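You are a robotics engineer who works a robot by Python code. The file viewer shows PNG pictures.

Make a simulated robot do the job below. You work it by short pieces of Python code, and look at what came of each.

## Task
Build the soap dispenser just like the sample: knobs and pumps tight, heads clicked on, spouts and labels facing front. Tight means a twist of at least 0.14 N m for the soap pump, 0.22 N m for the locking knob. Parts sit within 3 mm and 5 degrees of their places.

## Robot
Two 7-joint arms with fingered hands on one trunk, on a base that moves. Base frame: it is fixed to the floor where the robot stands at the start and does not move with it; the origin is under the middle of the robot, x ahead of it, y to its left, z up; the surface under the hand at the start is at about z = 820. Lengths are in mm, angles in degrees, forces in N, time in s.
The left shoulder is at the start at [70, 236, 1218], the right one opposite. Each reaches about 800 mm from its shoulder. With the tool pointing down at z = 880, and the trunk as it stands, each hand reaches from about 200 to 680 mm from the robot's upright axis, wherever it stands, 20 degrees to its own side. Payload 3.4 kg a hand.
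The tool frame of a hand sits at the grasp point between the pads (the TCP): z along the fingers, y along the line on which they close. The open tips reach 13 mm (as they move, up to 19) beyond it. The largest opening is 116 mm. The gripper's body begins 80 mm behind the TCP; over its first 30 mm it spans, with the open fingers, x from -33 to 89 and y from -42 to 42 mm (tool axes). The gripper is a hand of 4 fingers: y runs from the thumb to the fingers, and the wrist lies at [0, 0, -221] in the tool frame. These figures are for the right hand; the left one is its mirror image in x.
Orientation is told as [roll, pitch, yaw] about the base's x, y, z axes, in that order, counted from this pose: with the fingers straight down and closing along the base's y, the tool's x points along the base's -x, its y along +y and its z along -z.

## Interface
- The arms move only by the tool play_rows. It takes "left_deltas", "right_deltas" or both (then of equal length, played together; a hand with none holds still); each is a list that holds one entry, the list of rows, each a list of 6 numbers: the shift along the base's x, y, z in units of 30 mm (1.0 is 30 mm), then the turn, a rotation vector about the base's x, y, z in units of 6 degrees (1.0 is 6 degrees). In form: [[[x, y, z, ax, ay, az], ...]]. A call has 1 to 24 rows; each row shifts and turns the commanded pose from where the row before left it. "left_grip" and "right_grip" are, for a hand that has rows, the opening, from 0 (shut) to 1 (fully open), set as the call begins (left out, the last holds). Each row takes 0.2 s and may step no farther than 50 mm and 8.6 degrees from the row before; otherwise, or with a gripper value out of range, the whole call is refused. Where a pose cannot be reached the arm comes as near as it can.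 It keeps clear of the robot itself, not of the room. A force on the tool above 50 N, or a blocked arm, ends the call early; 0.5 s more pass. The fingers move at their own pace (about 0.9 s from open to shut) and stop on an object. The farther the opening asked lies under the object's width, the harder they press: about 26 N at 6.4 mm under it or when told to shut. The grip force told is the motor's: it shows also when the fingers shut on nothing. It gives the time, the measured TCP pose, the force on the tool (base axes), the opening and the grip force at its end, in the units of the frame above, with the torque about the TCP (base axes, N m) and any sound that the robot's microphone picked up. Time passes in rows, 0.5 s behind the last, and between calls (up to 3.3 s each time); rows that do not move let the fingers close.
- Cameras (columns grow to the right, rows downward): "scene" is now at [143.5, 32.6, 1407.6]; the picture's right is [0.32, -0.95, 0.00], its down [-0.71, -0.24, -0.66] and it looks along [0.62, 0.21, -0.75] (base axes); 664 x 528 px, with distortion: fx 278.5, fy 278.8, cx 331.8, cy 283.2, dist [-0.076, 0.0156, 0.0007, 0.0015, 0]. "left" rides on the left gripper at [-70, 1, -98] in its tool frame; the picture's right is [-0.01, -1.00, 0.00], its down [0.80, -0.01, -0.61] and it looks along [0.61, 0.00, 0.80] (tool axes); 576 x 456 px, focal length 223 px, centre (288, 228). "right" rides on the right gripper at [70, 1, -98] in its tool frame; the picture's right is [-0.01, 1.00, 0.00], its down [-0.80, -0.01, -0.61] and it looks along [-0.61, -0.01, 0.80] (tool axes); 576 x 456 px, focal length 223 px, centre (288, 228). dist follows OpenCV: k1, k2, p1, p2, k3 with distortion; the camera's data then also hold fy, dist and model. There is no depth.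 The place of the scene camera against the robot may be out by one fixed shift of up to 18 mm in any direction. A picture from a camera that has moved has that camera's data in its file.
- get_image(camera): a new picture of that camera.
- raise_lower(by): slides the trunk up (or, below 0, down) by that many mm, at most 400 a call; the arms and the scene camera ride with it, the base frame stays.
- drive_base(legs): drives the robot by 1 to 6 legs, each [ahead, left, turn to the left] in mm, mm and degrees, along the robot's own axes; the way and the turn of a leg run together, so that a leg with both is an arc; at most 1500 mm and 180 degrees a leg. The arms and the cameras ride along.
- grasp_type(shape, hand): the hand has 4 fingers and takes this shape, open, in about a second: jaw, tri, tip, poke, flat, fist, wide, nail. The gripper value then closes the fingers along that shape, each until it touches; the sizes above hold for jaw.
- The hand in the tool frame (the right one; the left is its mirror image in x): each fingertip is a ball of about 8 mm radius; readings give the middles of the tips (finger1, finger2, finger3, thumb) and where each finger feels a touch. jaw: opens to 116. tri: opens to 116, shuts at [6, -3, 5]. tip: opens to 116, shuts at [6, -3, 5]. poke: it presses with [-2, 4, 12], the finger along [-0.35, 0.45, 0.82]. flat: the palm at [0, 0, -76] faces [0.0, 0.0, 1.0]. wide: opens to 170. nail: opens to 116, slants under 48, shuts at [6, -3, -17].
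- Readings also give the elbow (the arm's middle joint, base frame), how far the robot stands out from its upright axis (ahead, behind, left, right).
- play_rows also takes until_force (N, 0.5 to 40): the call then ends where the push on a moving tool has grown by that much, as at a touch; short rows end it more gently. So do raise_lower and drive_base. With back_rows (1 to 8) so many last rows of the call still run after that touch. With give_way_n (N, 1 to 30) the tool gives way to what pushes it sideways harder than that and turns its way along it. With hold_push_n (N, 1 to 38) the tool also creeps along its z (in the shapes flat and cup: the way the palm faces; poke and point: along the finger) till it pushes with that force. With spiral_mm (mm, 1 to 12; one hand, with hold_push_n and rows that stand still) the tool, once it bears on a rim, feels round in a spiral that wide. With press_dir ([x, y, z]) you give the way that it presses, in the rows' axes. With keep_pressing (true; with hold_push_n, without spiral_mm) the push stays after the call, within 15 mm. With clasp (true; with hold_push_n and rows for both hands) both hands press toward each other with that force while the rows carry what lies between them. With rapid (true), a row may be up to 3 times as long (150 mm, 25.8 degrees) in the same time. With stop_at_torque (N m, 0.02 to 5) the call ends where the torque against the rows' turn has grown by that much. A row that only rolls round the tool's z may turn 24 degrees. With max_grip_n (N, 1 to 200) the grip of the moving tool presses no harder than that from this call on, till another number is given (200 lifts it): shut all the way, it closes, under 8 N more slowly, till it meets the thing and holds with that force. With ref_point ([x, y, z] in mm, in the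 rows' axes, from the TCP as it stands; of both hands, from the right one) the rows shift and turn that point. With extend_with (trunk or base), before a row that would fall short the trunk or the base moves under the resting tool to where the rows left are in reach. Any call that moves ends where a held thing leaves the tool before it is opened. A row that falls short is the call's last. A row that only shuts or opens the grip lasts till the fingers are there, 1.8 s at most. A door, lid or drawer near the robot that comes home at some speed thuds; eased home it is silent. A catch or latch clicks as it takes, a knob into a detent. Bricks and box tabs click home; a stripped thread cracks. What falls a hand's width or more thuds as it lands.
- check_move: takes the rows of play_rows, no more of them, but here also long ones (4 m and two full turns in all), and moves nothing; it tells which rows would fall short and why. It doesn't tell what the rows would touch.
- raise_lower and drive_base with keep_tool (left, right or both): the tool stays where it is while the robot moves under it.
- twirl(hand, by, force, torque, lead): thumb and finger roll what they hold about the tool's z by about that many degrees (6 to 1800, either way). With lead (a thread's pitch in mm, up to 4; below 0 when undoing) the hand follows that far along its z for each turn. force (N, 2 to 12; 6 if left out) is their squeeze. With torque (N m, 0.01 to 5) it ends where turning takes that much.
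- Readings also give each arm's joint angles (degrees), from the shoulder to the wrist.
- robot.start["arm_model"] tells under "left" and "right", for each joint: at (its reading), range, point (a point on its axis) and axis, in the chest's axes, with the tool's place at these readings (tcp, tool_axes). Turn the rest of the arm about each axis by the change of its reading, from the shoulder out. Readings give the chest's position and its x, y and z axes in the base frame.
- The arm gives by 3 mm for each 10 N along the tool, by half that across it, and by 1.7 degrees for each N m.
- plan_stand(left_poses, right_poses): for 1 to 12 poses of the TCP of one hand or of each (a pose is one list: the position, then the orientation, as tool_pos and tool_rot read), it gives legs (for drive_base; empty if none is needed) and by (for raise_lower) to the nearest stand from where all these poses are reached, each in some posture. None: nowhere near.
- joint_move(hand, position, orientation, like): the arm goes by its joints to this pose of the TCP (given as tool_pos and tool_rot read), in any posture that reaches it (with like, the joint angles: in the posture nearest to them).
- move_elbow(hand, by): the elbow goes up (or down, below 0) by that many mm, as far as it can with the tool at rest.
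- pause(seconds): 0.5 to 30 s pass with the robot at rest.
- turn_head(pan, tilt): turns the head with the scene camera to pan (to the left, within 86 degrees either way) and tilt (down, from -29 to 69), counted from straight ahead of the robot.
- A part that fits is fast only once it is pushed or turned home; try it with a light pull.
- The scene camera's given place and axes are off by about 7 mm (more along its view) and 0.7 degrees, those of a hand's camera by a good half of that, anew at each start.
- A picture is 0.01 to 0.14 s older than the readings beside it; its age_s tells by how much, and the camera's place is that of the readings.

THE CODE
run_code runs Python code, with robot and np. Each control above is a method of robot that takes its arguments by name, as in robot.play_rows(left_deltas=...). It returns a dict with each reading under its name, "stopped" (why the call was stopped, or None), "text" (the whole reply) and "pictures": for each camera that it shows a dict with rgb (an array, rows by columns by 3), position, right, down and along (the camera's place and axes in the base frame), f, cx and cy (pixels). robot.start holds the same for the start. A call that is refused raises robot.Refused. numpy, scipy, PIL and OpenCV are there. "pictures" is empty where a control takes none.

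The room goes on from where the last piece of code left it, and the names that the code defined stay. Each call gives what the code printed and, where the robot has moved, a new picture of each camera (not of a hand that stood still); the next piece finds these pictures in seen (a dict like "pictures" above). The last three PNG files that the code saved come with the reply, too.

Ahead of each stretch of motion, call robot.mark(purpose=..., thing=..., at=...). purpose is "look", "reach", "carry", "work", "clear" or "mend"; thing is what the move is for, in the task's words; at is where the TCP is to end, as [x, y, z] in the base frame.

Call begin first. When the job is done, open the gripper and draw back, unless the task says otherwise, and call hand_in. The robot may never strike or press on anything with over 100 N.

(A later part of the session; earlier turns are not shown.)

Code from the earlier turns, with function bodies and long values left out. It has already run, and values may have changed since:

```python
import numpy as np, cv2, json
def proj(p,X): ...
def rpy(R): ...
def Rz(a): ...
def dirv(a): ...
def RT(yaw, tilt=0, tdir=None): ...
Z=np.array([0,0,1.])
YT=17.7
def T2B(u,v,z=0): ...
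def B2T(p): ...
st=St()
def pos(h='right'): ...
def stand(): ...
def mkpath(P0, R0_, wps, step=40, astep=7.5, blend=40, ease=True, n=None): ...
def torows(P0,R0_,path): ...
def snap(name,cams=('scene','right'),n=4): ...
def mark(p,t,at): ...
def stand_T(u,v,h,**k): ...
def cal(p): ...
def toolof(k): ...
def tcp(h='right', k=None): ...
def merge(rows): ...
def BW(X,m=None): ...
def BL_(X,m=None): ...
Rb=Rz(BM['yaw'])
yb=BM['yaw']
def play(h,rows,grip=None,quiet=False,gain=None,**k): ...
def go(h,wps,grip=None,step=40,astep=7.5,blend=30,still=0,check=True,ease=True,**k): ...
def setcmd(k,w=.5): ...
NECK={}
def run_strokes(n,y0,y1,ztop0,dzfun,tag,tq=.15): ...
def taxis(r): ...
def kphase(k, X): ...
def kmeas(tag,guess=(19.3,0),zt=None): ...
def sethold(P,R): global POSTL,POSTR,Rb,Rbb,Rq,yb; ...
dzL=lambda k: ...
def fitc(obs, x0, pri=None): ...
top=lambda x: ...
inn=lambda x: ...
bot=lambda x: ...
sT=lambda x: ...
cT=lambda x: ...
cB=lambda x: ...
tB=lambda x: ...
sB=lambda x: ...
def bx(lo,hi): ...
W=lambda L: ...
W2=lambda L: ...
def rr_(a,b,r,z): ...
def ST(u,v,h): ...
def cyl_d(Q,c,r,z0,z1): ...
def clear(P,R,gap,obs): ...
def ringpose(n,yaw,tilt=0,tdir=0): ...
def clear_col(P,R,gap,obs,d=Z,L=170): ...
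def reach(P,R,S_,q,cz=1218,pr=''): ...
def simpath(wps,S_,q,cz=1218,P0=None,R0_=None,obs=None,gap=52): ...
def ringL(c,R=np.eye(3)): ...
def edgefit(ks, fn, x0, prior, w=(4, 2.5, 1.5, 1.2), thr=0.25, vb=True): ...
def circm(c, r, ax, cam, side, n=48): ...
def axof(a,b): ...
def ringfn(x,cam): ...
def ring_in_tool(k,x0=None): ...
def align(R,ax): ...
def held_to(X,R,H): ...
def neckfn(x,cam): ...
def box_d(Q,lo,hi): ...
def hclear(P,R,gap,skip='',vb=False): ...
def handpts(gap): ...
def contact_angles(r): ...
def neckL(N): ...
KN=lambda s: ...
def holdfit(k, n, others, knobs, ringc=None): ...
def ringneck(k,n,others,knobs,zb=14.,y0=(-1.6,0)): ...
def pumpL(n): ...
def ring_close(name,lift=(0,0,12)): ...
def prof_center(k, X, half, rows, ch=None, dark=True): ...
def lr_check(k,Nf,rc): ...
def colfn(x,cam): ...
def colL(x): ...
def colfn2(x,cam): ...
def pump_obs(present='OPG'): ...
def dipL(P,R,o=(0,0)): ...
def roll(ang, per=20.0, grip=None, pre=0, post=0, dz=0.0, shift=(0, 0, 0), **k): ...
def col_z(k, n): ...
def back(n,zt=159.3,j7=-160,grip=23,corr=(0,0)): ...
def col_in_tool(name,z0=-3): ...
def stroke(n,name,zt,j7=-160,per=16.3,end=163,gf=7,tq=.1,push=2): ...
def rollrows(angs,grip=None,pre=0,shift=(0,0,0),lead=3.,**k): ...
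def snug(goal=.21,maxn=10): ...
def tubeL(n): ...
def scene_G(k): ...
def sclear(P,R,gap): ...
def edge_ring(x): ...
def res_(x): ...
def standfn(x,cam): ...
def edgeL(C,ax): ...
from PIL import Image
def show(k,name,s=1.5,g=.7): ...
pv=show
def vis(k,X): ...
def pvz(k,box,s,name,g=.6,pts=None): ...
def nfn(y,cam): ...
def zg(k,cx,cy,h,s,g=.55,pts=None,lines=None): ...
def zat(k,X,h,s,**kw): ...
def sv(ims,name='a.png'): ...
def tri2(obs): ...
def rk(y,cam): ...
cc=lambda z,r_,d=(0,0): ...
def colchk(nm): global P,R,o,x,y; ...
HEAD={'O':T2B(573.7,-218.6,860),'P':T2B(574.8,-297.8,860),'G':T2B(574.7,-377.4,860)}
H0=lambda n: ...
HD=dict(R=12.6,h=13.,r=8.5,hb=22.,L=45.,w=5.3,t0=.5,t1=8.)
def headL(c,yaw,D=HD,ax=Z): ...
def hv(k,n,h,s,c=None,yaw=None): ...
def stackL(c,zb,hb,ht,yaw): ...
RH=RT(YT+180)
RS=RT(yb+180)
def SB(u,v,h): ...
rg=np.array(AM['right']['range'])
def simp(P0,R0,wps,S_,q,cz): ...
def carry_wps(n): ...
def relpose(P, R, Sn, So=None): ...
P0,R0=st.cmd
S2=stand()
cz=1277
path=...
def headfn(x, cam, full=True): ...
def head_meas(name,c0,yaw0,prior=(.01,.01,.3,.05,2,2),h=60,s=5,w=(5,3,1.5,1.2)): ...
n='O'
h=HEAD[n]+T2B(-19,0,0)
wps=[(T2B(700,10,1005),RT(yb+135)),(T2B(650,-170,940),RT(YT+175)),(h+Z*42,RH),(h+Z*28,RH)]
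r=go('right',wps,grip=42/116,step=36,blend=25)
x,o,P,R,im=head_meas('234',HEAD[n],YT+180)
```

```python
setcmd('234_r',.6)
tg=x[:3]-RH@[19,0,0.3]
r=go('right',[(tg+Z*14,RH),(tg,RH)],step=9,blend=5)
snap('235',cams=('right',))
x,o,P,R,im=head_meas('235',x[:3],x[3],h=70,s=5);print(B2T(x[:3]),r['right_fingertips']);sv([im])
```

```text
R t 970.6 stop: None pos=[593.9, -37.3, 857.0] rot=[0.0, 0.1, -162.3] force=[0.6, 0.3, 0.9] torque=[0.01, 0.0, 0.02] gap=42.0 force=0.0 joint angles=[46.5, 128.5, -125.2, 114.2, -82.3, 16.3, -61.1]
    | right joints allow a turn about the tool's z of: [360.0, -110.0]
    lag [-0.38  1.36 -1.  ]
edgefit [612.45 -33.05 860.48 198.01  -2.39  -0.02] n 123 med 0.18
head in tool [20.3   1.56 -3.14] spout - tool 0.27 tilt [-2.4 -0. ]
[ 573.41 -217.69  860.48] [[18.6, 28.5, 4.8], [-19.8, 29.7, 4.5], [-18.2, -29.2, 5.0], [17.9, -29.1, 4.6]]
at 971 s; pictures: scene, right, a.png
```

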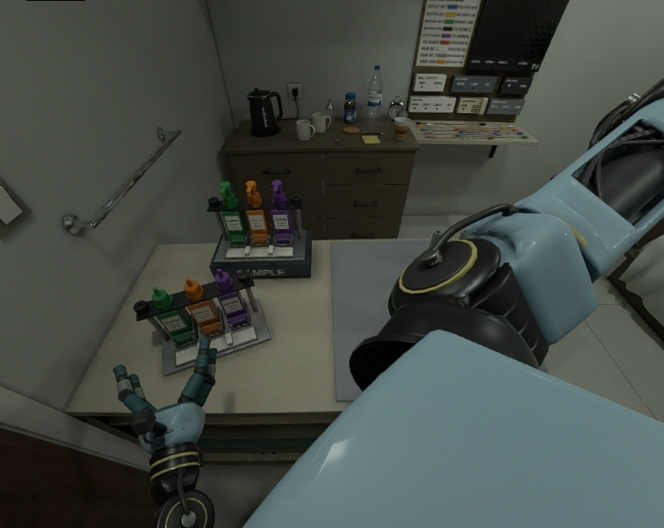

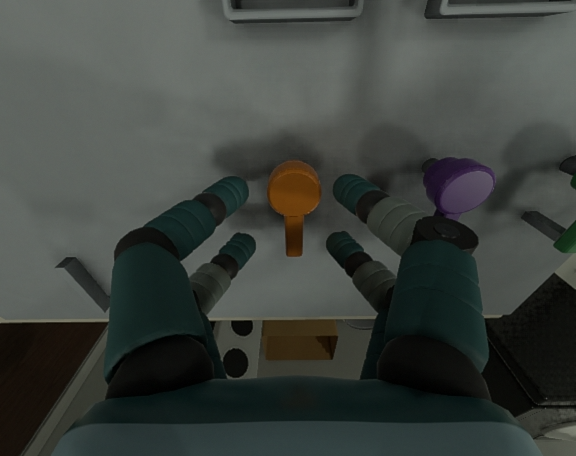

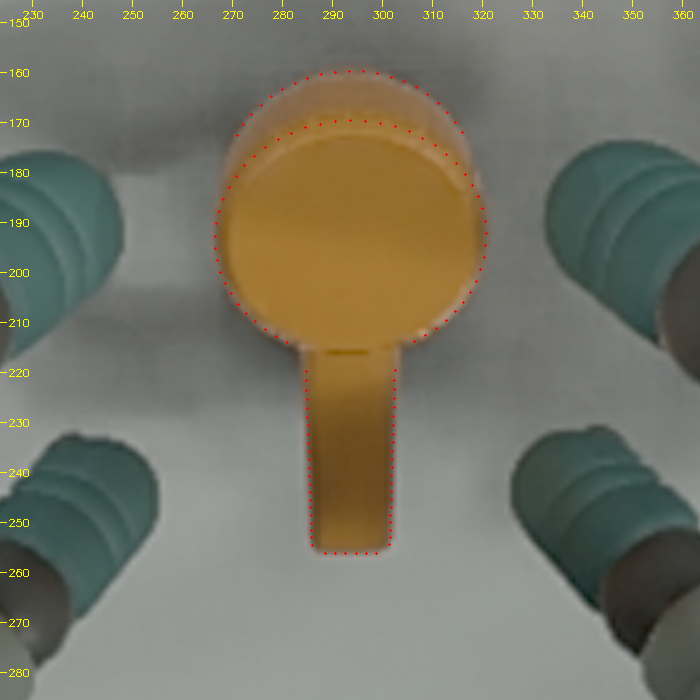

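```python
dO=np.array([612.1,-33.1,860])-HEAD['O']
r1=np.hstack([hv('234_r','G',50,6,HEAD['G']+dO),hv('235_r','P',50,6,HEAD['P']+dO)])
r2=np.hstack([hv('207_r','O',75,4),hv('234_r','P',50,6,HEAD['P']+dO)])
Image.fromarray(np.vstack([r1,r2])).save('a.png')
print(B2T(tri2([('234_r',(283.3,167.3)),('235_r',(293.6,194.3)),('44_r',(473.5,52.5)),('207_r',(431,236))][:3])))
```

```text
[ 574.45 -217.5   860.69]
at 971 s; pictures: a.png
```

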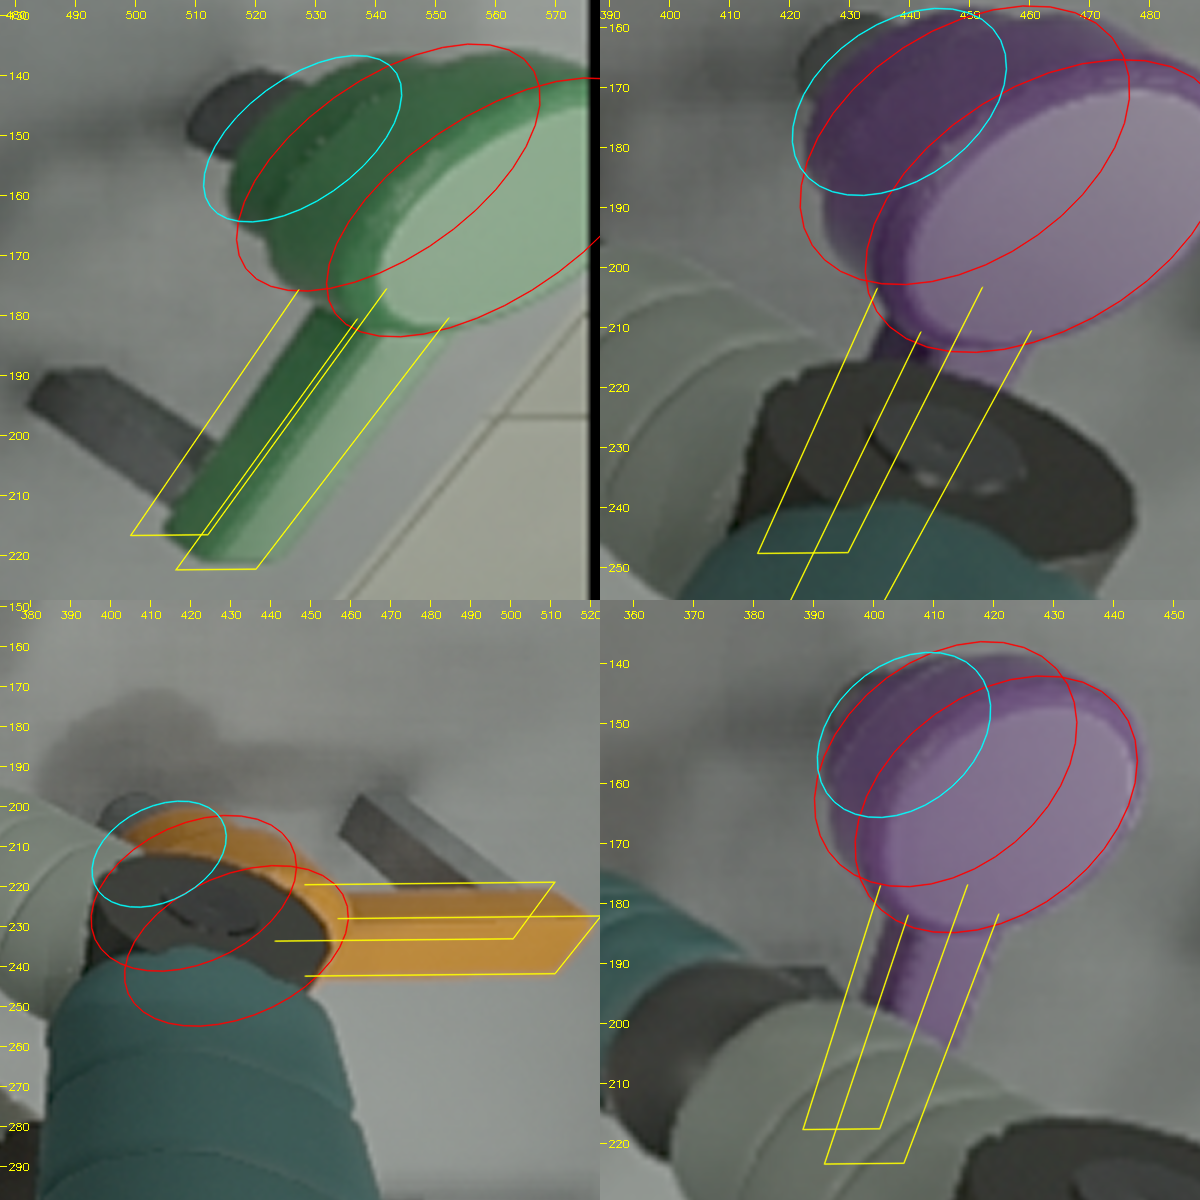

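```python
HD.update(R=12.8,h=9.8,r=9.,hb=20.,L=41.7,w=4.85,t0=.5,t1=6.3)
x,o,P,R,im=head_meas('235',x[:3],x[3],prior=(.01,.01,.3,.05,20,20),h=70,s=5);print(B2T(x[:3]))
x2,o2,_,_,_=head_meas('234',x[:3],x[3],prior=(.01,.01,.3,.05,20,20));print(B2T(x2[:3]))
setcmd('235_r',.6)
tg=np.r_[x[:2],860.5]-RH@[19,0,0.8]
print(tg-P)
r=go('right',[(tg,RH)],grip=32/116,step=3)
snap('236',cams=('right',))
x,o,P,R,im=head_meas('236',x[:3],x[3],prior=(.01,.01,.3,.05,20,20),h=70,s=5);print(B2T(x[:3]),r['right_fingertips']);sv([im])
```

```text
edgefit [612.96 -32.97 859.99 197.8   -0.     0.  ] n 122 med 0.18
head in tool [20.81  1.64 -2.64] spout - tool 0.07 tilt [-0.  0.]
[ 573.92 -217.77  859.99]
edgefit [612.21 -33.04 859.23 198.05   0.     0.  ] n 120 med 0.17
head in tool [20.64 -3.74 29.35] spout - tool 0.37 tilt [0. 0.]
[ 573.18 -217.6   859.23]
[ 2.21 -1.01  4.02]
R t 971.5 stop: None pos=[596.6, -38.3, 861.6] rot=[0.0, 0.2, -162.3] force=[-0.3, 0.4, 0.9] torque=[-0.04, -0.01, 0.0] gap=31.3 force=0.0 joint angles=[46.9, 129.4, -124.7, 114.2, -81.2, 17.3, -62.6]
    | right joints allow a turn about the tool's z of: [360.0, -110.0]
    lag [ 0.99  0.64 -0.32]
edgefit [612.52 -32.42 858.96 198.9    0.    -0.  ] n 122 med 0.16
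head in tool [18.26  0.09  1.47] spout - tool 1.12 tilt [ 0. -0.]
[ 573.67 -217.11  858.96] [[18.9, 21.8, 4.1], [-18.8, 22.0, 3.8], [-18.8, -22.8, 3.9], [18.0, -23.9, 5.2]]
at 972 s; pictures: scene, right, a.png
```

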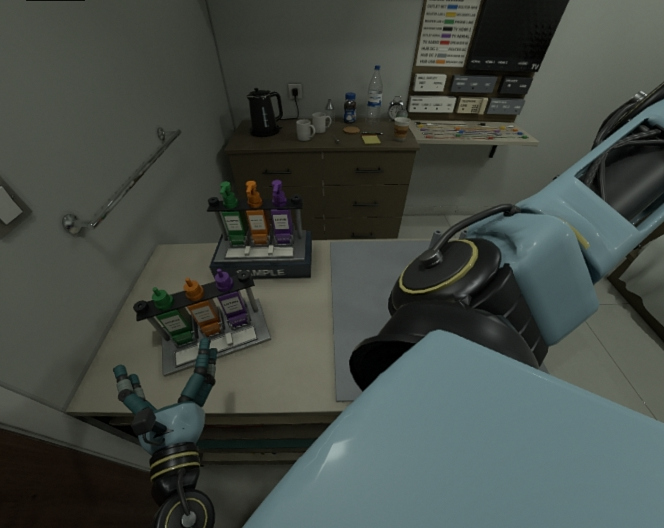

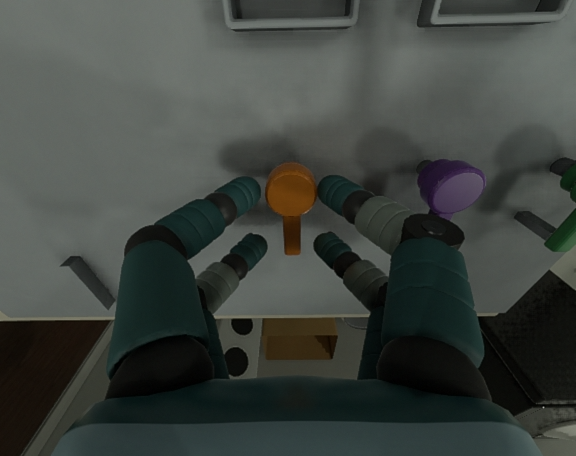

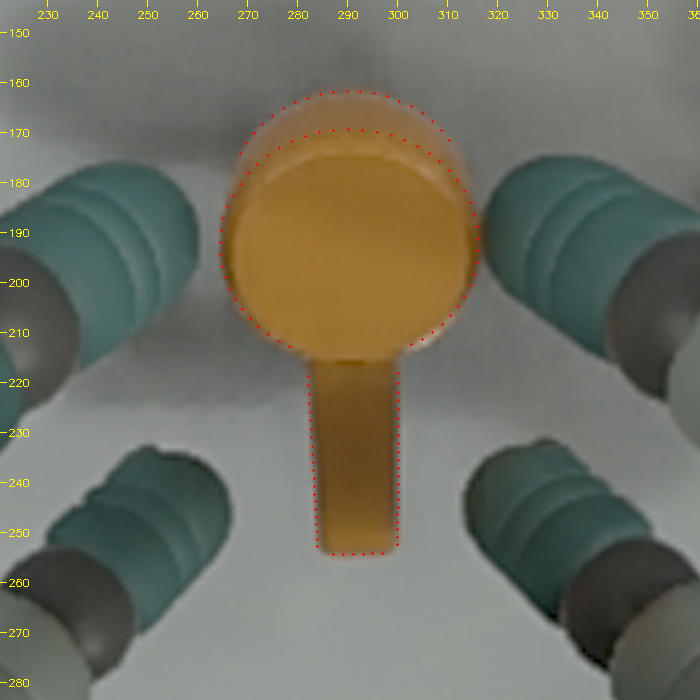

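```python
r=play('right',[[0,0,-.8/30,0,0,0]]+[[0]*6]*5,grip=0,max_grip_n=7)
print(r['right_fingertips'])
snap('237',cams=('right',))
x,o,P,R,im=head_meas('237',x[:3],x[3],prior=(.01,.01,.3,.05,1,1),h=70,s=5,w=(2.5,1.5,1.2));print(B2T(x[:3]));sv([im])
```

```text
R t 973.6 stop: None pos=[595.5, -39.5, 860.3] rot=[0.0, 0.2, -162.3] force=[-0.2, -0.6, 0.0] torque=[-0.01, 0.01, -0.06] gap=19.1 force=6.6 joint angles=[46.9, 129.2, -124.9, 114.1, -81.3, 17.1, -62.5]
    | left_mean force: [-0.13, -0.11, 0.13]
    | right_mean force: [0.07, 0.06, 0.24]
    | right_touch: [[18.4, 13.7, 4.2], [-18.8, 5.5, 4.3], [-19.5, -4.7, 3.6], [18.2, -12.7, 4.1]]
    | right joints allow a turn about the tool's z of: [360.0, -110.0]
    lag [ 0.19 -0.51  0.11]
[[18.6, 19.0, 3.7], [-18.8, 11.0, 3.5], [-19.0, -10.5, 3.6], [19.7, -19.6, 3.8]]
edgefit [612.97 -33.14 860.89 197.17   0.17   0.02] n 119 med 0.23
head in tool [18.49  0.23 -0.11] spout - tool -0.6 tilt [0.2 0. ]
[ 573.88 -217.93  860.89]
at 974 s; pictures: scene, right, a.png
```

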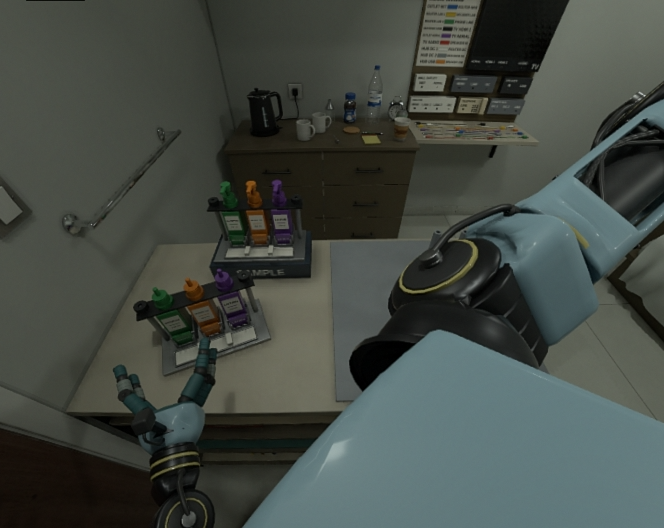

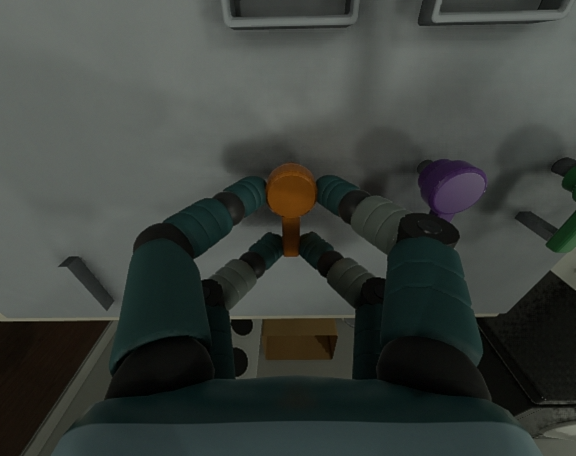

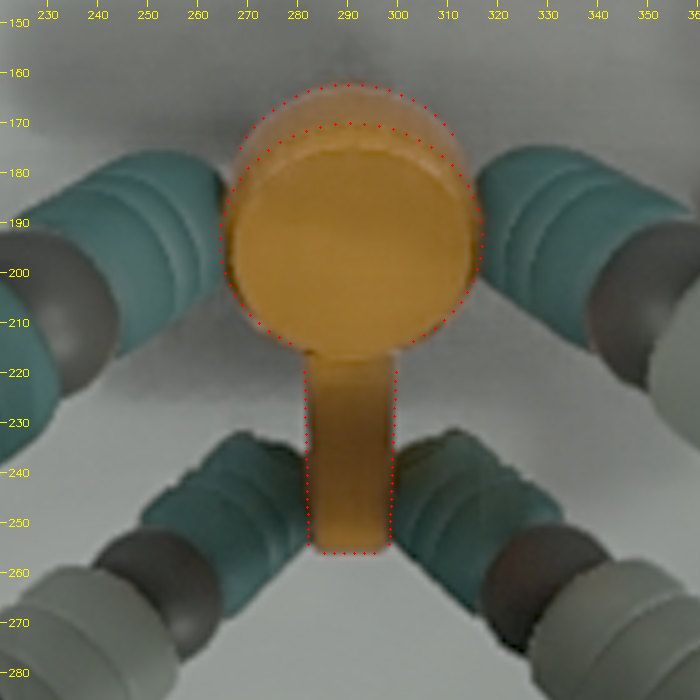

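```python
HIT=o.copy()
def stem_top(n): return BW([NECK[n][0],NECK[n][1],179])
def place_tcp(n,z): return stem_top(n)*[1,1,0]+Z*z-RS@[HIT[0],HIT[1],0]
mark('carry','orange head',place_tcp('O',1023))
P0,R0=st.cmd
r=go('right',[(P0+Z*30,RH)],step=10)
print(r['right_fingertips'])
snap('238',cams=('right',),n=2)
P,R=toolof('238_r')
x,o,P,R,im=head_meas('238',P+R@HIT,x[3],prior=(.01,.01,.3,.05,1,1),h=70,s=5,w=(2.5,1.5,1.2))
assert abs(o[2]-HIT[2])<1.5 and len([t for t in r['right_touch'] if t])>=3
wps=[(T2B(650,-160,945),RH),(T2B(705,20,1000),RT(yb+165)),(T2B(668,220,1062),RT(yb+174)),(place_tcp('O',1066)+Rb@[0,-25,0],RS),(place_tcp('O',1055),RS)]
r=go('right',wps,step=31,blend=30)
print(r['right_fingertips'])
snap('239',cams=('right','left'))
P,R=toolof('239_r')
x,o,P,R,im=head_meas('239',P+R@HIT,yb+180,prior=(.01,.01,.3,.05,1,1),h=70,s=5,w=(2.5,1.5,1.2))
sv([zat('239_r',stem_top('O'),70,4,g=.5),zat('239_l',stem_top('O')+Z*10,35,8,g=.6)])
```

```text
R t 974.9 stop: None pos=[597.0, -37.2, 892.3] rot=[-0.2, -0.5, -162.3] force=[0.6, -0.1, 0.6] torque=[-0.04, 0.02, -0.01] gap=19.1 force=6.6 joint angles=[45.7, 135.8, -120.0, 117.6, -77.3, 22.9, -67.6]
    | right_touch: [[17.9, 12.9, 4.5], [-19.8, 4.9, 4.0], [-19.3, -4.8, 4.4], [17.9, -13.1, 3.9]]
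    | right joints allow a turn about the tool's z of: [360.0, -100.0]
    lag [1.24 1.08 1.4 ]
[[18.6, 19.0, 3.7], [-18.8, 11.0, 3.5], [-19.0, -10.5, 3.6], [19.7, -19.6, 3.8]]
edgefit [613.32 -32.44 890.98 197.11   0.97   0.  ] n 118 med 0.24
head in tool [18.2   0.29  0.18] spout - tool -0.55 tilt [1. 0.]
R t 981.6 stop: None pos=[452.6, 560.9, 1053.0] rot=[0.1, -0.2, -141.0] force=[0.1, -0.5, -0.2] torque=[0.02, -0.02, 0.0] gap=19.6 force=6.9 joint angles=[69.4, 37.8, -57.0, 75.2, -111.3, 104.5, -22.4]
    | right_touch: [[18.0, 12.4, 4.0], [-18.5, 4.4, 3.7], [-18.8, -5.2, 4.9], [18.6, -13.0, 4.3]]
    | right joints allow a turn about the tool's z of: [200.0, -150.0]
    lag [ 0.07  0.34 -2.4 ]
[[18.6, 19.0, 3.7], [-18.8, 11.0, 3.5], [-19.0, -10.5, 3.6], [19.7, -19.6, 3.8]]
edgefit [ 465.99  573.2  1052.27  219.1    -0.06    0.24] n 118 med 0.20
head in tool [18.2  -0.08 -0.11] spout - tool 0.11 tilt [-0.1  0.2]
at 982 s; pictures: scene, right, a.png
```

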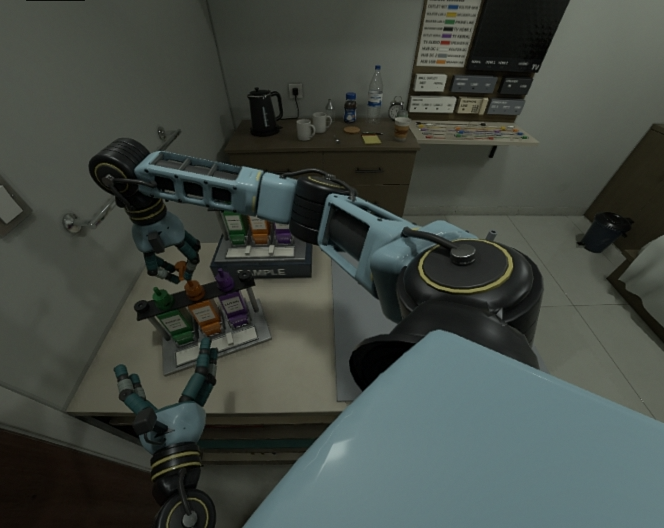

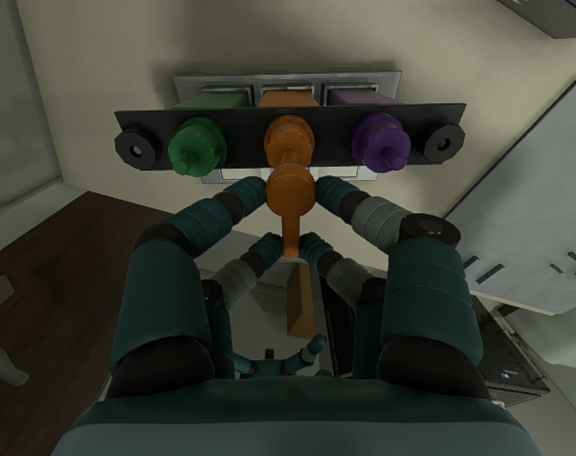

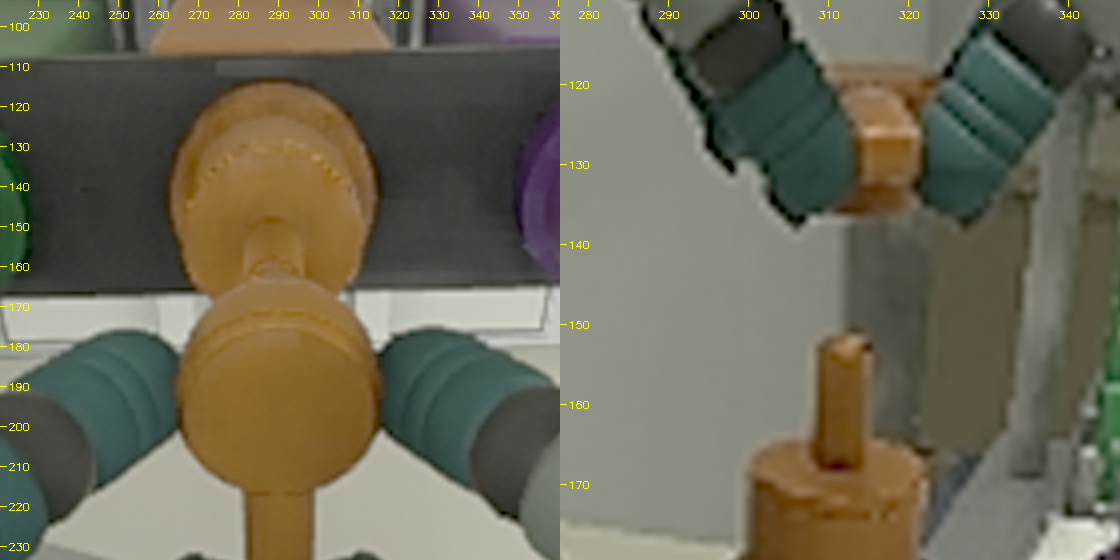

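```python
def occl(L,cam,P,R,hc):
    # mask of points not hidden by the held head or the fingers (rough)
    u=proj(cam,L);uh=np.ravel(proj(cam,np.array([hc-Z*5])))
    m=np.linalg.norm((u-uh)/[29,31],axis=1)>1
    m&=u[:,1]<172
    return m
def stemfit(k,n,hc,done='',show_=True):
    P,R=toolof(k)
    def fn(y,cam):
        # y: shift a,b,z, yaw, own shift a,b
        Q=Rz(y[3]);B0=BW([0,0,0]);T=lambda X:B0+Q@(X-B0)+Rb@y[:3];o=[]
        for s in(-1,1): o.append(circm(T(KN(s)),4.5,Z,cam,0,24))
        for m in 'GOP':
            c=T(BW([NECK[m][0],NECK[m][1],157]))+(Rb@[y[4],y[5],0] if m==n else 0)
            if m!=n and m in done: continue
            L,mm=circm(c,16.05,Z,cam,0,60)
            v=cam['position']-c;v[2]=0;v/=np.linalg.norm(v);mm=mm&((L-c)@v>-9);o.append((L,mm))
            o.append(circm(c,4.7,Z,cam,1,24))
            if m==n:
                s_=np.cross(Z,v)
                for sg in(-1,1): o.append((c+sg*4.7*s_+Z*np.linspace(2,18,12)[:,None],np.ones(12,bool)))
        return [(L,m&occl(L,cam,P,R,hc)) for L,m in o]
    y=edgefit(k,fn,np.zeros(6),[.05,.05,.2,.3,.5,.5],w=(4,2.5,1.5,1.2))
    B0=BW([0,0,0]);S=B0+Rz(y[3])@(stem_top(n)-B0)+Rb@(y[:3]+[y[4],y[5],0])
    print('stem - head (a,b,z)',((S-hc)@Rb).round(2))
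    im=zat(k,stem_top(n)-Z*15,100,5,g=.5,pts=np.vstack([L[m] for L,m in fn(y,cal(k))]))[100:700]
    return S,y,im
S,y,im=stemfit('239_r','O',x[:3]);sv([im])
def lhead(k,n,zs):
    S0=stem_top(n);a=prof_center(k,S0,4.7,[-5,-8,-11,-14],ch=[1,0,-1] if n=='O' else None,dark=n!='O')
    return a
print(prof_center('239_l',stem_top('O'),4.7,[-5,-8,-11,-14],ch=[1,0,-1],dark=False),prof_center('239_l',stem_top('O'),9,[21.5,22,22.5],ch=[1,0,-1],dark=False),prof_center('239_l',stem_top('O'),12.8,[40,41],ch=[1,0,-1],dark=False),prof_center('239_l',stem_top('O')+Rb@[-41,0,0],4.8,[36,37,38],ch=[1,0,-1],dark=False))
```

```text
edgefit [-0.5   1.26  0.27  0.13 -0.7  -0.04] n 201 med 0.34
stem - head (a,b,z) [ -1.15   0.22 -40.2 ]
(np.float64(-1.09), np.float64(9.77)) (np.float64(-3.15), np.float64(15.77)) (np.float64(-2.5), np.float64(21.82)) (np.float64(-1.03), np.float64(8.64))
at 982 s; pictures: a.png
```

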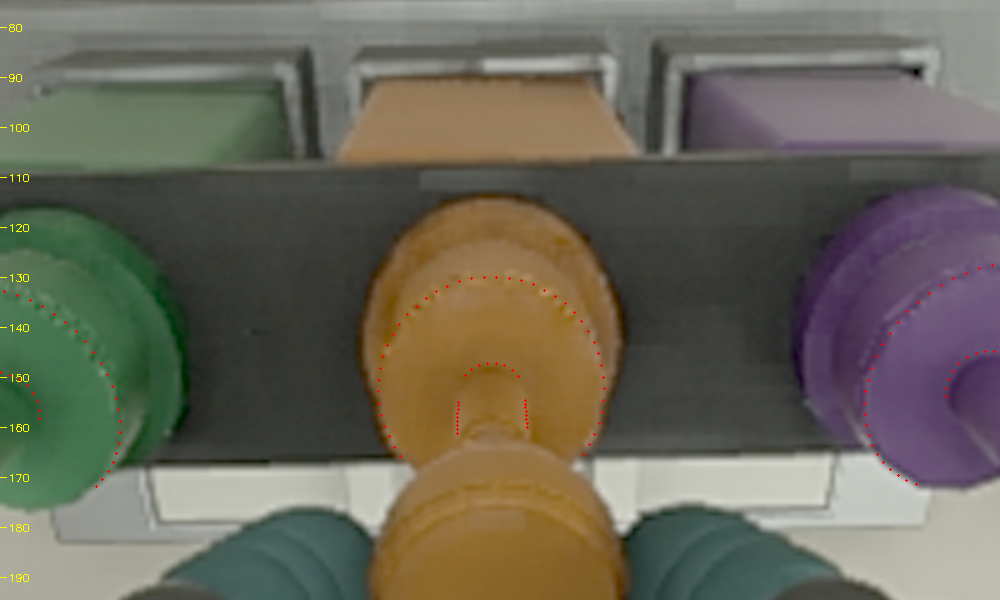

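```python
setcmd('239_r',.6)
P,R=toolof('239_r')
d=(S-x[:3])*[1,1,0]
r=go('right',[(P+d-Z*16,RS)],step=6)
snap('240',cams=('right','left'))
P,R=toolof('240_r')
x,o,P,R,im=head_meas('240',P+R@HIT,yb+180,prior=(.01,.01,.3,.05,1,1),h=70,s=5,w=(2.5,1.5,1.2))
S,y,im=stemfit('240_r','O',x[:3])
z=x[2]-stem_top('O')[2]
print(prof_center('240_l',stem_top('O'),4.7,[-8,-11,-14],ch=[1,0,-1],dark=False),prof_center('240_l',stem_top('O')+Rb@[-41,0,0],4.8,[z-4.5,z-3.5,z-2.5],ch=[1,0,-1],dark=False))
sv([im[:560,200:760],zat('240_l',stem_top('O')+Z*5,28,10,g=.6)])
```

```text
R t 982.7 stop: None pos=[451.8, 562.3, 1037.2] rot=[0.1, -0.2, -141.0] force=[-0.5, 0.3, 0.8] torque=[-0.01, 0.03, 0.0] gap=19.6 force=6.9 joint angles=[67.9, 37.8, -57.5, 75.3, -111.9, 102.6, -22.3]
    | right_touch: [[17.4, 12.2, 4.3], [-19.0, 5.3, 3.5], [-18.9, -5.4, 3.7], [18.4, -12.5, 4.1]]
    | right joints allow a turn about the tool's z of: [200.0, -150.0]
    lag [-0.37  1.56  1.27]
edgefit [ 463.39  574.69 1038.05  219.07   -0.13    0.16] n 118 med 0.21
head in tool [18.35 -0.04 -0.34] spout - tool 0.02 tilt [-0.1  0.2]
edgefit [-0.56  2.65  1.5   0.38 -0.24 -0.17] n 174 med 0.27
stem - head (a,b,z) [  0.32  -1.3  -24.76]
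(np.float64(-0.68), np.float64(9.74)) (np.float64(0.61), np.float64(8.83))
at 983 s; pictures: scene, right, a.png
```

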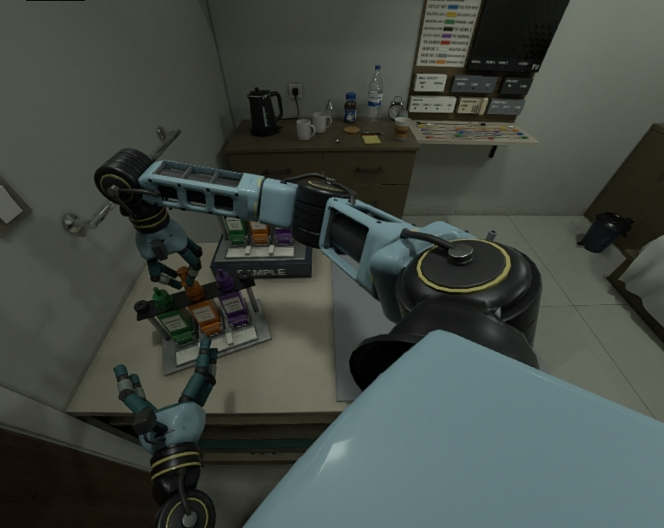

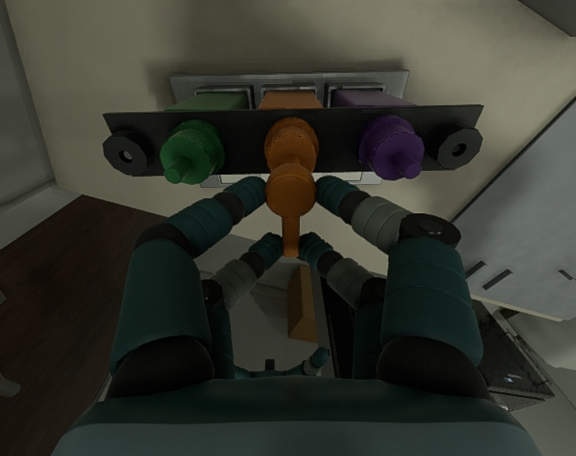

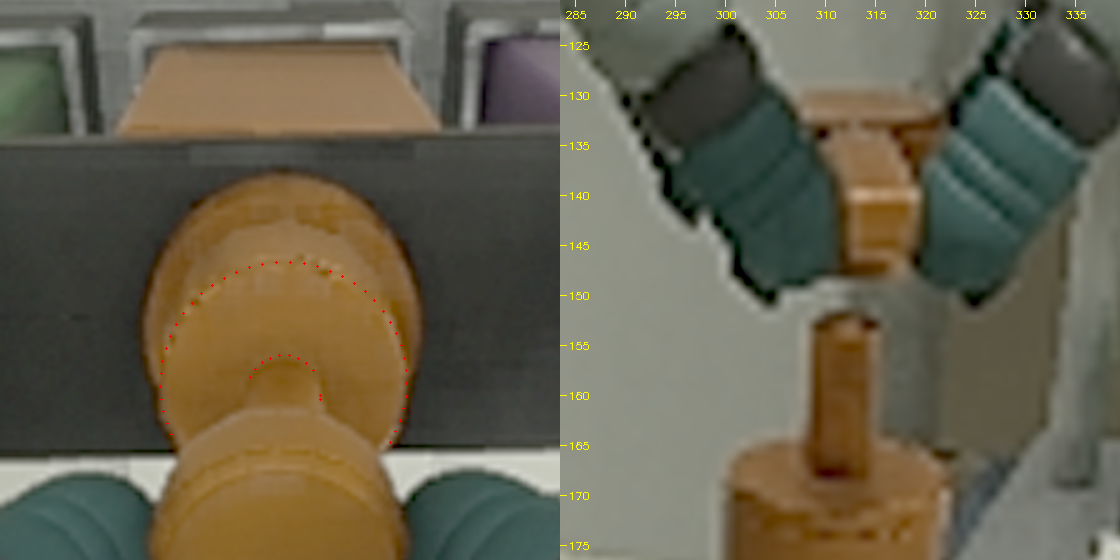

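```python
rows=[np.r_[(Rb@[.3,-1.2,-2])/30,0,0,0].tolist()]+[[0,0,-2.2/30,0,0,0]]*6
r=play('right',rows,until_force=3)
def headchk(nm,n,done='',ch=None):
    global x,o,P,R,S
    snap(nm,cams=('right','left'));P,R=toolof(nm+'_r')
    x,o,P,R,im=head_meas(nm,P+R@HIT,yb+180,prior=(.01,.01,.3,.05,1,1),h=70,s=5,w=(2.5,1.5,1.2))
    S,y,im=stemfit(nm+'_r',n,x[:3],done)
    z=x[2]-stem_top(n)[2];ch={'O':[1,0,-1],'P':[.5,-1,.5],'G':[-.6,1,-.4]}[n]
    print('head top over stem top %.1f'%(x[2]-S[2]),prof_center(nm+'_l',stem_top(n),4.7,[-12,-14,-16],ch=ch,dark=False),prof_center(nm+'_l',stem_top(n)+Rb@[-41,0,0],4.8,[z-4.5,z-3.5,z-2.5],ch=ch,dark=False))
    sv([zat(nm+'_r',x[:3]-Z*10,70,4,g=.5),zat(nm+'_l',stem_top(n)+Z*0,28,10,g=.6)])
print(BL_(pos()))
headchk('241','O')
```

```text
R t 984.7 stop: stopped in row 7 (right hand): the force on the tool changed by as much as was asked; the commanded pose now lies on the row's line, as far along as the tool got pos=[452.0, 560.6, 1028.0] rot=[0.1, -0.1, -141.0] force=[-0.9, -0.1, -0.4] torque=[0.01, -0.02, 0.02] gap=20.2 force=6.9 joint angles=[67.0, 38.1, -57.9, 75.4, -112.1, 101.4, -22.5]
    | right_touch: [[18.5, 12.8, 2.7], [-18.9, 5.1, 4.5], [-19.0, -5.0, 4.2], [17.7, -13.4, 3.4]]
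    | right joints allow a turn about the tool's z of: [200.0, -150.0]
    | stopped in row 7 (right hand): the force on the tool changed by as much as was asked; the commanded pose now lies on the row's line, as far along as the tool got
[-18.39  -0.7  195.21]
edgefit [ 463.85  573.37 1027.98  219.39   -0.93    0.04] n 119 med 0.19
head in tool [18.3  -0.32 -0.9 ] spout - tool 0.42 tilt [-0.9  0. ]
edgefit [-1.41  2.42  0.99  0.2   0.21 -0.23] n 158 med 0.30
stem - head (a,b,z) [  0.4   -0.29 -15.2 ]
head top over stem top 15.2 (np.float64(-2.02), np.float64(9.44)) (np.float64(-0.84), np.float64(8.41))
at 985 s; pictures: scene, right, a.png
```

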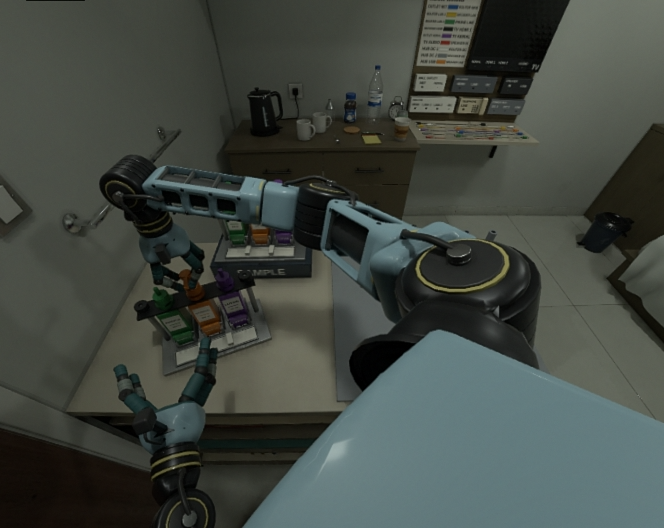

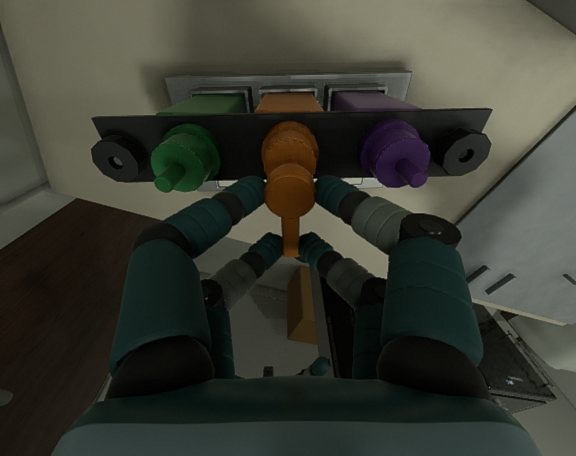

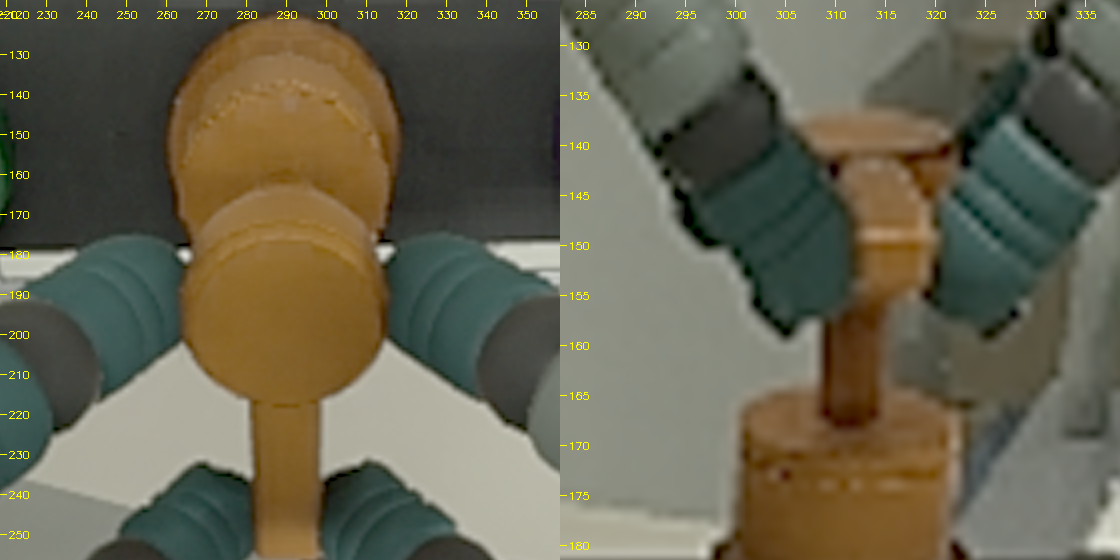

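```python
mark('work','orange head',pos()-Z*5)
r=play('right',[[0]*6]+[[0,0,-1.5/30,0,0,0]]*9,grip=0,max_grip_n=20,until_force=16)
print(BL_(pos()),r['right_fingertips'])
headchk('242','O')
```

```text
R t 987.1 stop: None pos=[450.8, 560.4, 1020.1] rot=[0.0, 0.4, -141.1] force=[-0.4, 2.0, 12.3] torque=[0.2, -0.2, 0.02] gap=20.5 force=20.0 joint angles=[66.1, 38.3, -58.3, 75.6, -112.7, 100.0, -22.5]
    | right_touch: [[17.8, 12.9, 2.9], [-19.7, 5.7, 4.0], [-18.9, -4.6, 3.9], [18.6, -12.8, 3.1]]
    | right joints allow a turn about the tool's z of: [200.0, -150.0]
    | heard: snap
    lag [-0.15 -0.53  5.45]
[-19.45  -0.1  187.31] [[18.5, 18.4, 2.9], [-18.9, 10.1, 3.6], [-19.3, -9.9, 4.4], [18.6, -17.0, 2.3]]
edgefit [ 464.76  571.61 1021.09  219.22   -2.08   -1.59] n 120 med 0.21
head in tool [17.78  0.38 -2.01] spout - tool 0.27 tilt [-2.1 -1.6]
edgefit [ 0.01  0.75  0.58  0.11 -0.38 -0.15] n 137 med 0.34
stem - head (a,b,z) [ 1.63  0.07 -8.71]
head top over stem top 8.7 (np.float64(-3.04), np.float64(7.96)) (np.float64(-1.4), np.float64(8.51))
at 987 s; pictures: scene, right, a.png
```

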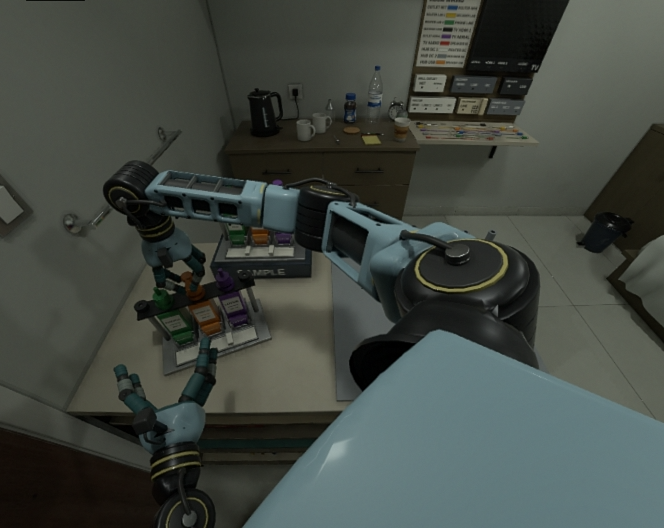

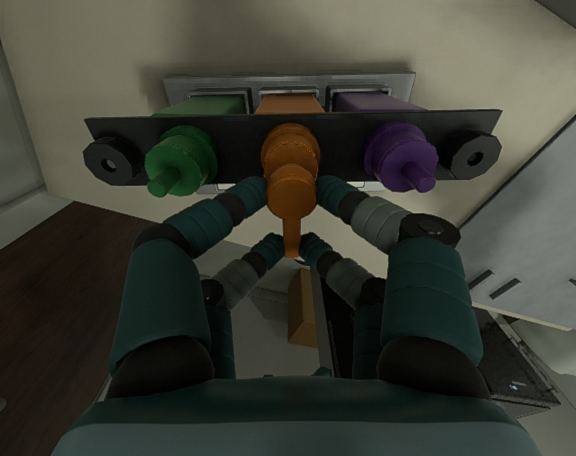

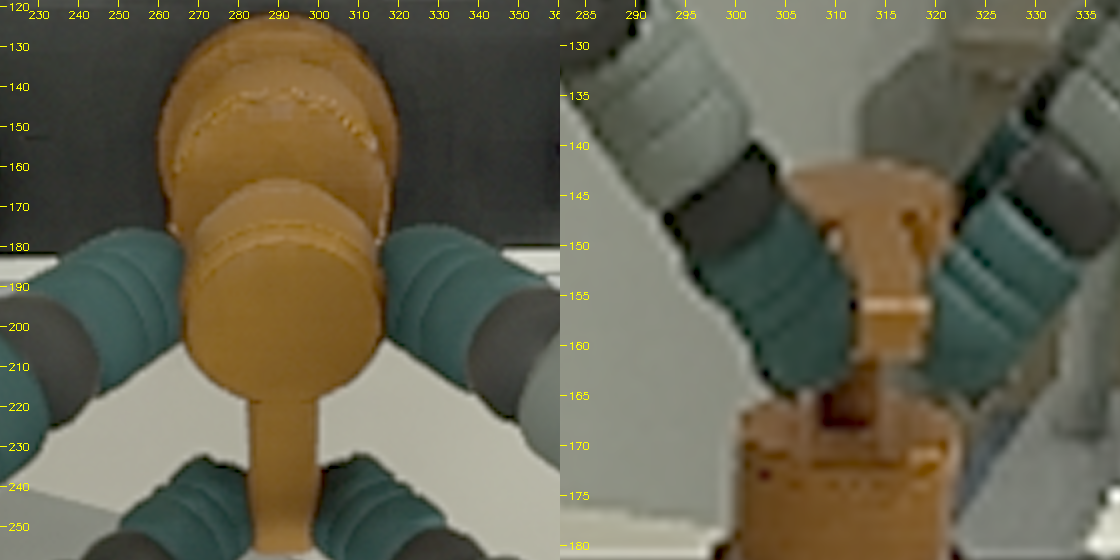

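```python
r=play('right',[[0,0,3.6/30,0,0,0]]*2+[[0]*6]*3)
print(BL_(pos()),r['right_fingertips'])
headchk('243','O')
```

```text
R t 988.2 stop: None pos=[451.1, 559.7, 1020.2] rot=[0.1, -0.1, -141.1] force=[-0.8, 1.0, 2.3] torque=[0.03, 0.04, 0.0] gap=20.0 force=13.8 joint angles=[66.3, 38.3, -58.2, 75.5, -112.3, 100.6, -22.5]
    | left_mean force: [-0.29, 0.28, -0.05]
    | right_mean force: [-0.36, 0.61, 1.96]
    | right_touch: [[18.4, 12.9, 3.4], [-18.8, 5.2, 4.6], [-19.4, -5.0, 4.0], [17.1, -12.7, 2.5]]
    | right joints allow a turn about the tool's z of: [200.0, -150.0]
    lag [ 0.1  -0.82 -1.12]
[-19.66  -0.83 187.41] [[18.5, 18.4, 2.9], [-18.9, 10.1, 3.6], [-19.3, -9.9, 4.4], [18.9, -18.0, 2.1]]
edgefit [ 464.99  571.8  1021.03  219.24   -0.58   -0.1 ] n 119 med 0.20
head in tool [17.81  0.36 -0.95] spout - tool 0.21 tilt [-0.6 -0.1]
edgefit [-0.36  1.41  0.41  0.25 -0.44 -0.7 ] n 141 med 0.27
stem - head (a,b,z) [ 0.91  0.17 -8.83]
head top over stem top 8.8 (np.float64(-2.39), np.float64(9.23)) (np.float64(-1.64), np.float64(8.24))
at 988 s; pictures: scene, a.png
```

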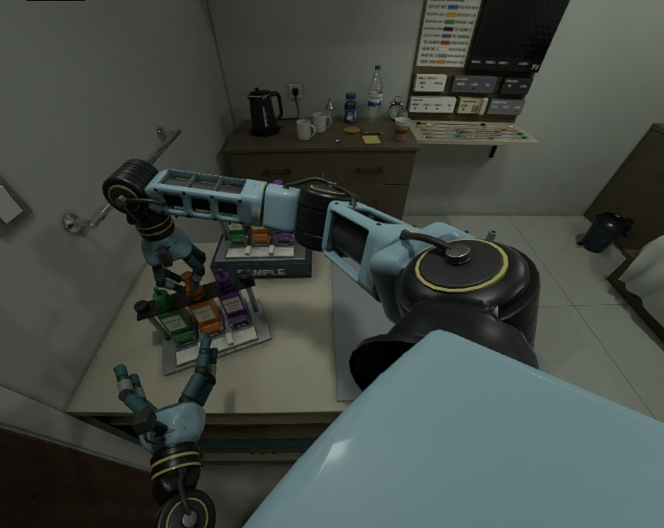

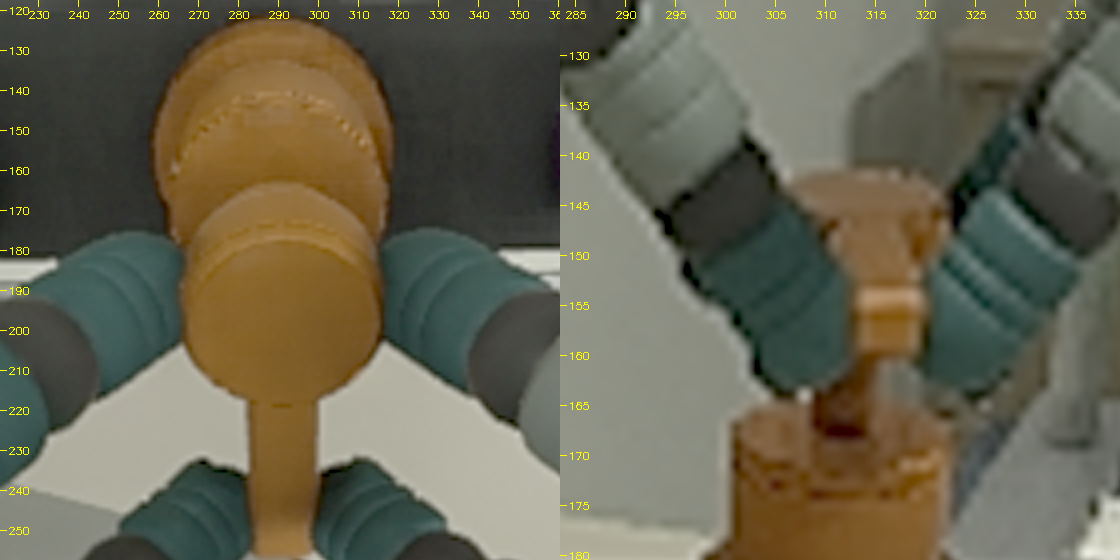

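```python
r=play('right',[[0,0,2./30,0,0,0]]*2+[[0]*6]*3)
print(BL_(pos()),r['right_fingertips'])
headchk('244','O')
```

```text
R t 989.3 stop: None pos=[452.7, 562.1, 1021.3] rot=[0.1, -0.3, -141.0] force=[0.6, -0.1, -5.5] torque=[-0.08, 0.08, 0.0] gap=19.4 force=20.0 joint angles=[66.7, 38.1, -58.2, 75.1, -112.1, 100.9, -22.7]
    | left_mean force: [0.03, -0.21, 0.33]
    | right_mean force: [-0.11, -0.21, -5.26]
    | right_touch: [[17.7, 13.6, 2.8], [-19.4, 4.7, 4.1], [-18.6, -4.9, 4.2], [18.0, -13.4, 2.9]]
    | right joints allow a turn about the tool's z of: [200.0, -150.0]
    lag [ 1.4   1.25 -3.03]
[-16.9    0.02 188.51] [[18.5, 18.4, 2.9], [-18.9, 10.1, 3.6], [-19.3, -9.9, 4.4], [18.9, -18.0, 2.1]]
edgefit [ 466.34  573.24 1022.91  218.89    0.83    0.07] n 119 med 0.26
head in tool [18.21  0.29 -0.62] spout - tool -0.04 tilt [0.8 0.1]
edgefit [-0.19  1.29  0.94  0.14  0.82 -0.29] n 140 med 0.29
stem - head (a,b,z) [  0.37   0.19 -10.18]
head top over stem top 10.2 (np.float64(-1.37), np.float64(10.69)) (np.float64(-1.04), np.float64(8.26))
at 989 s; pictures: scene, a.png
```

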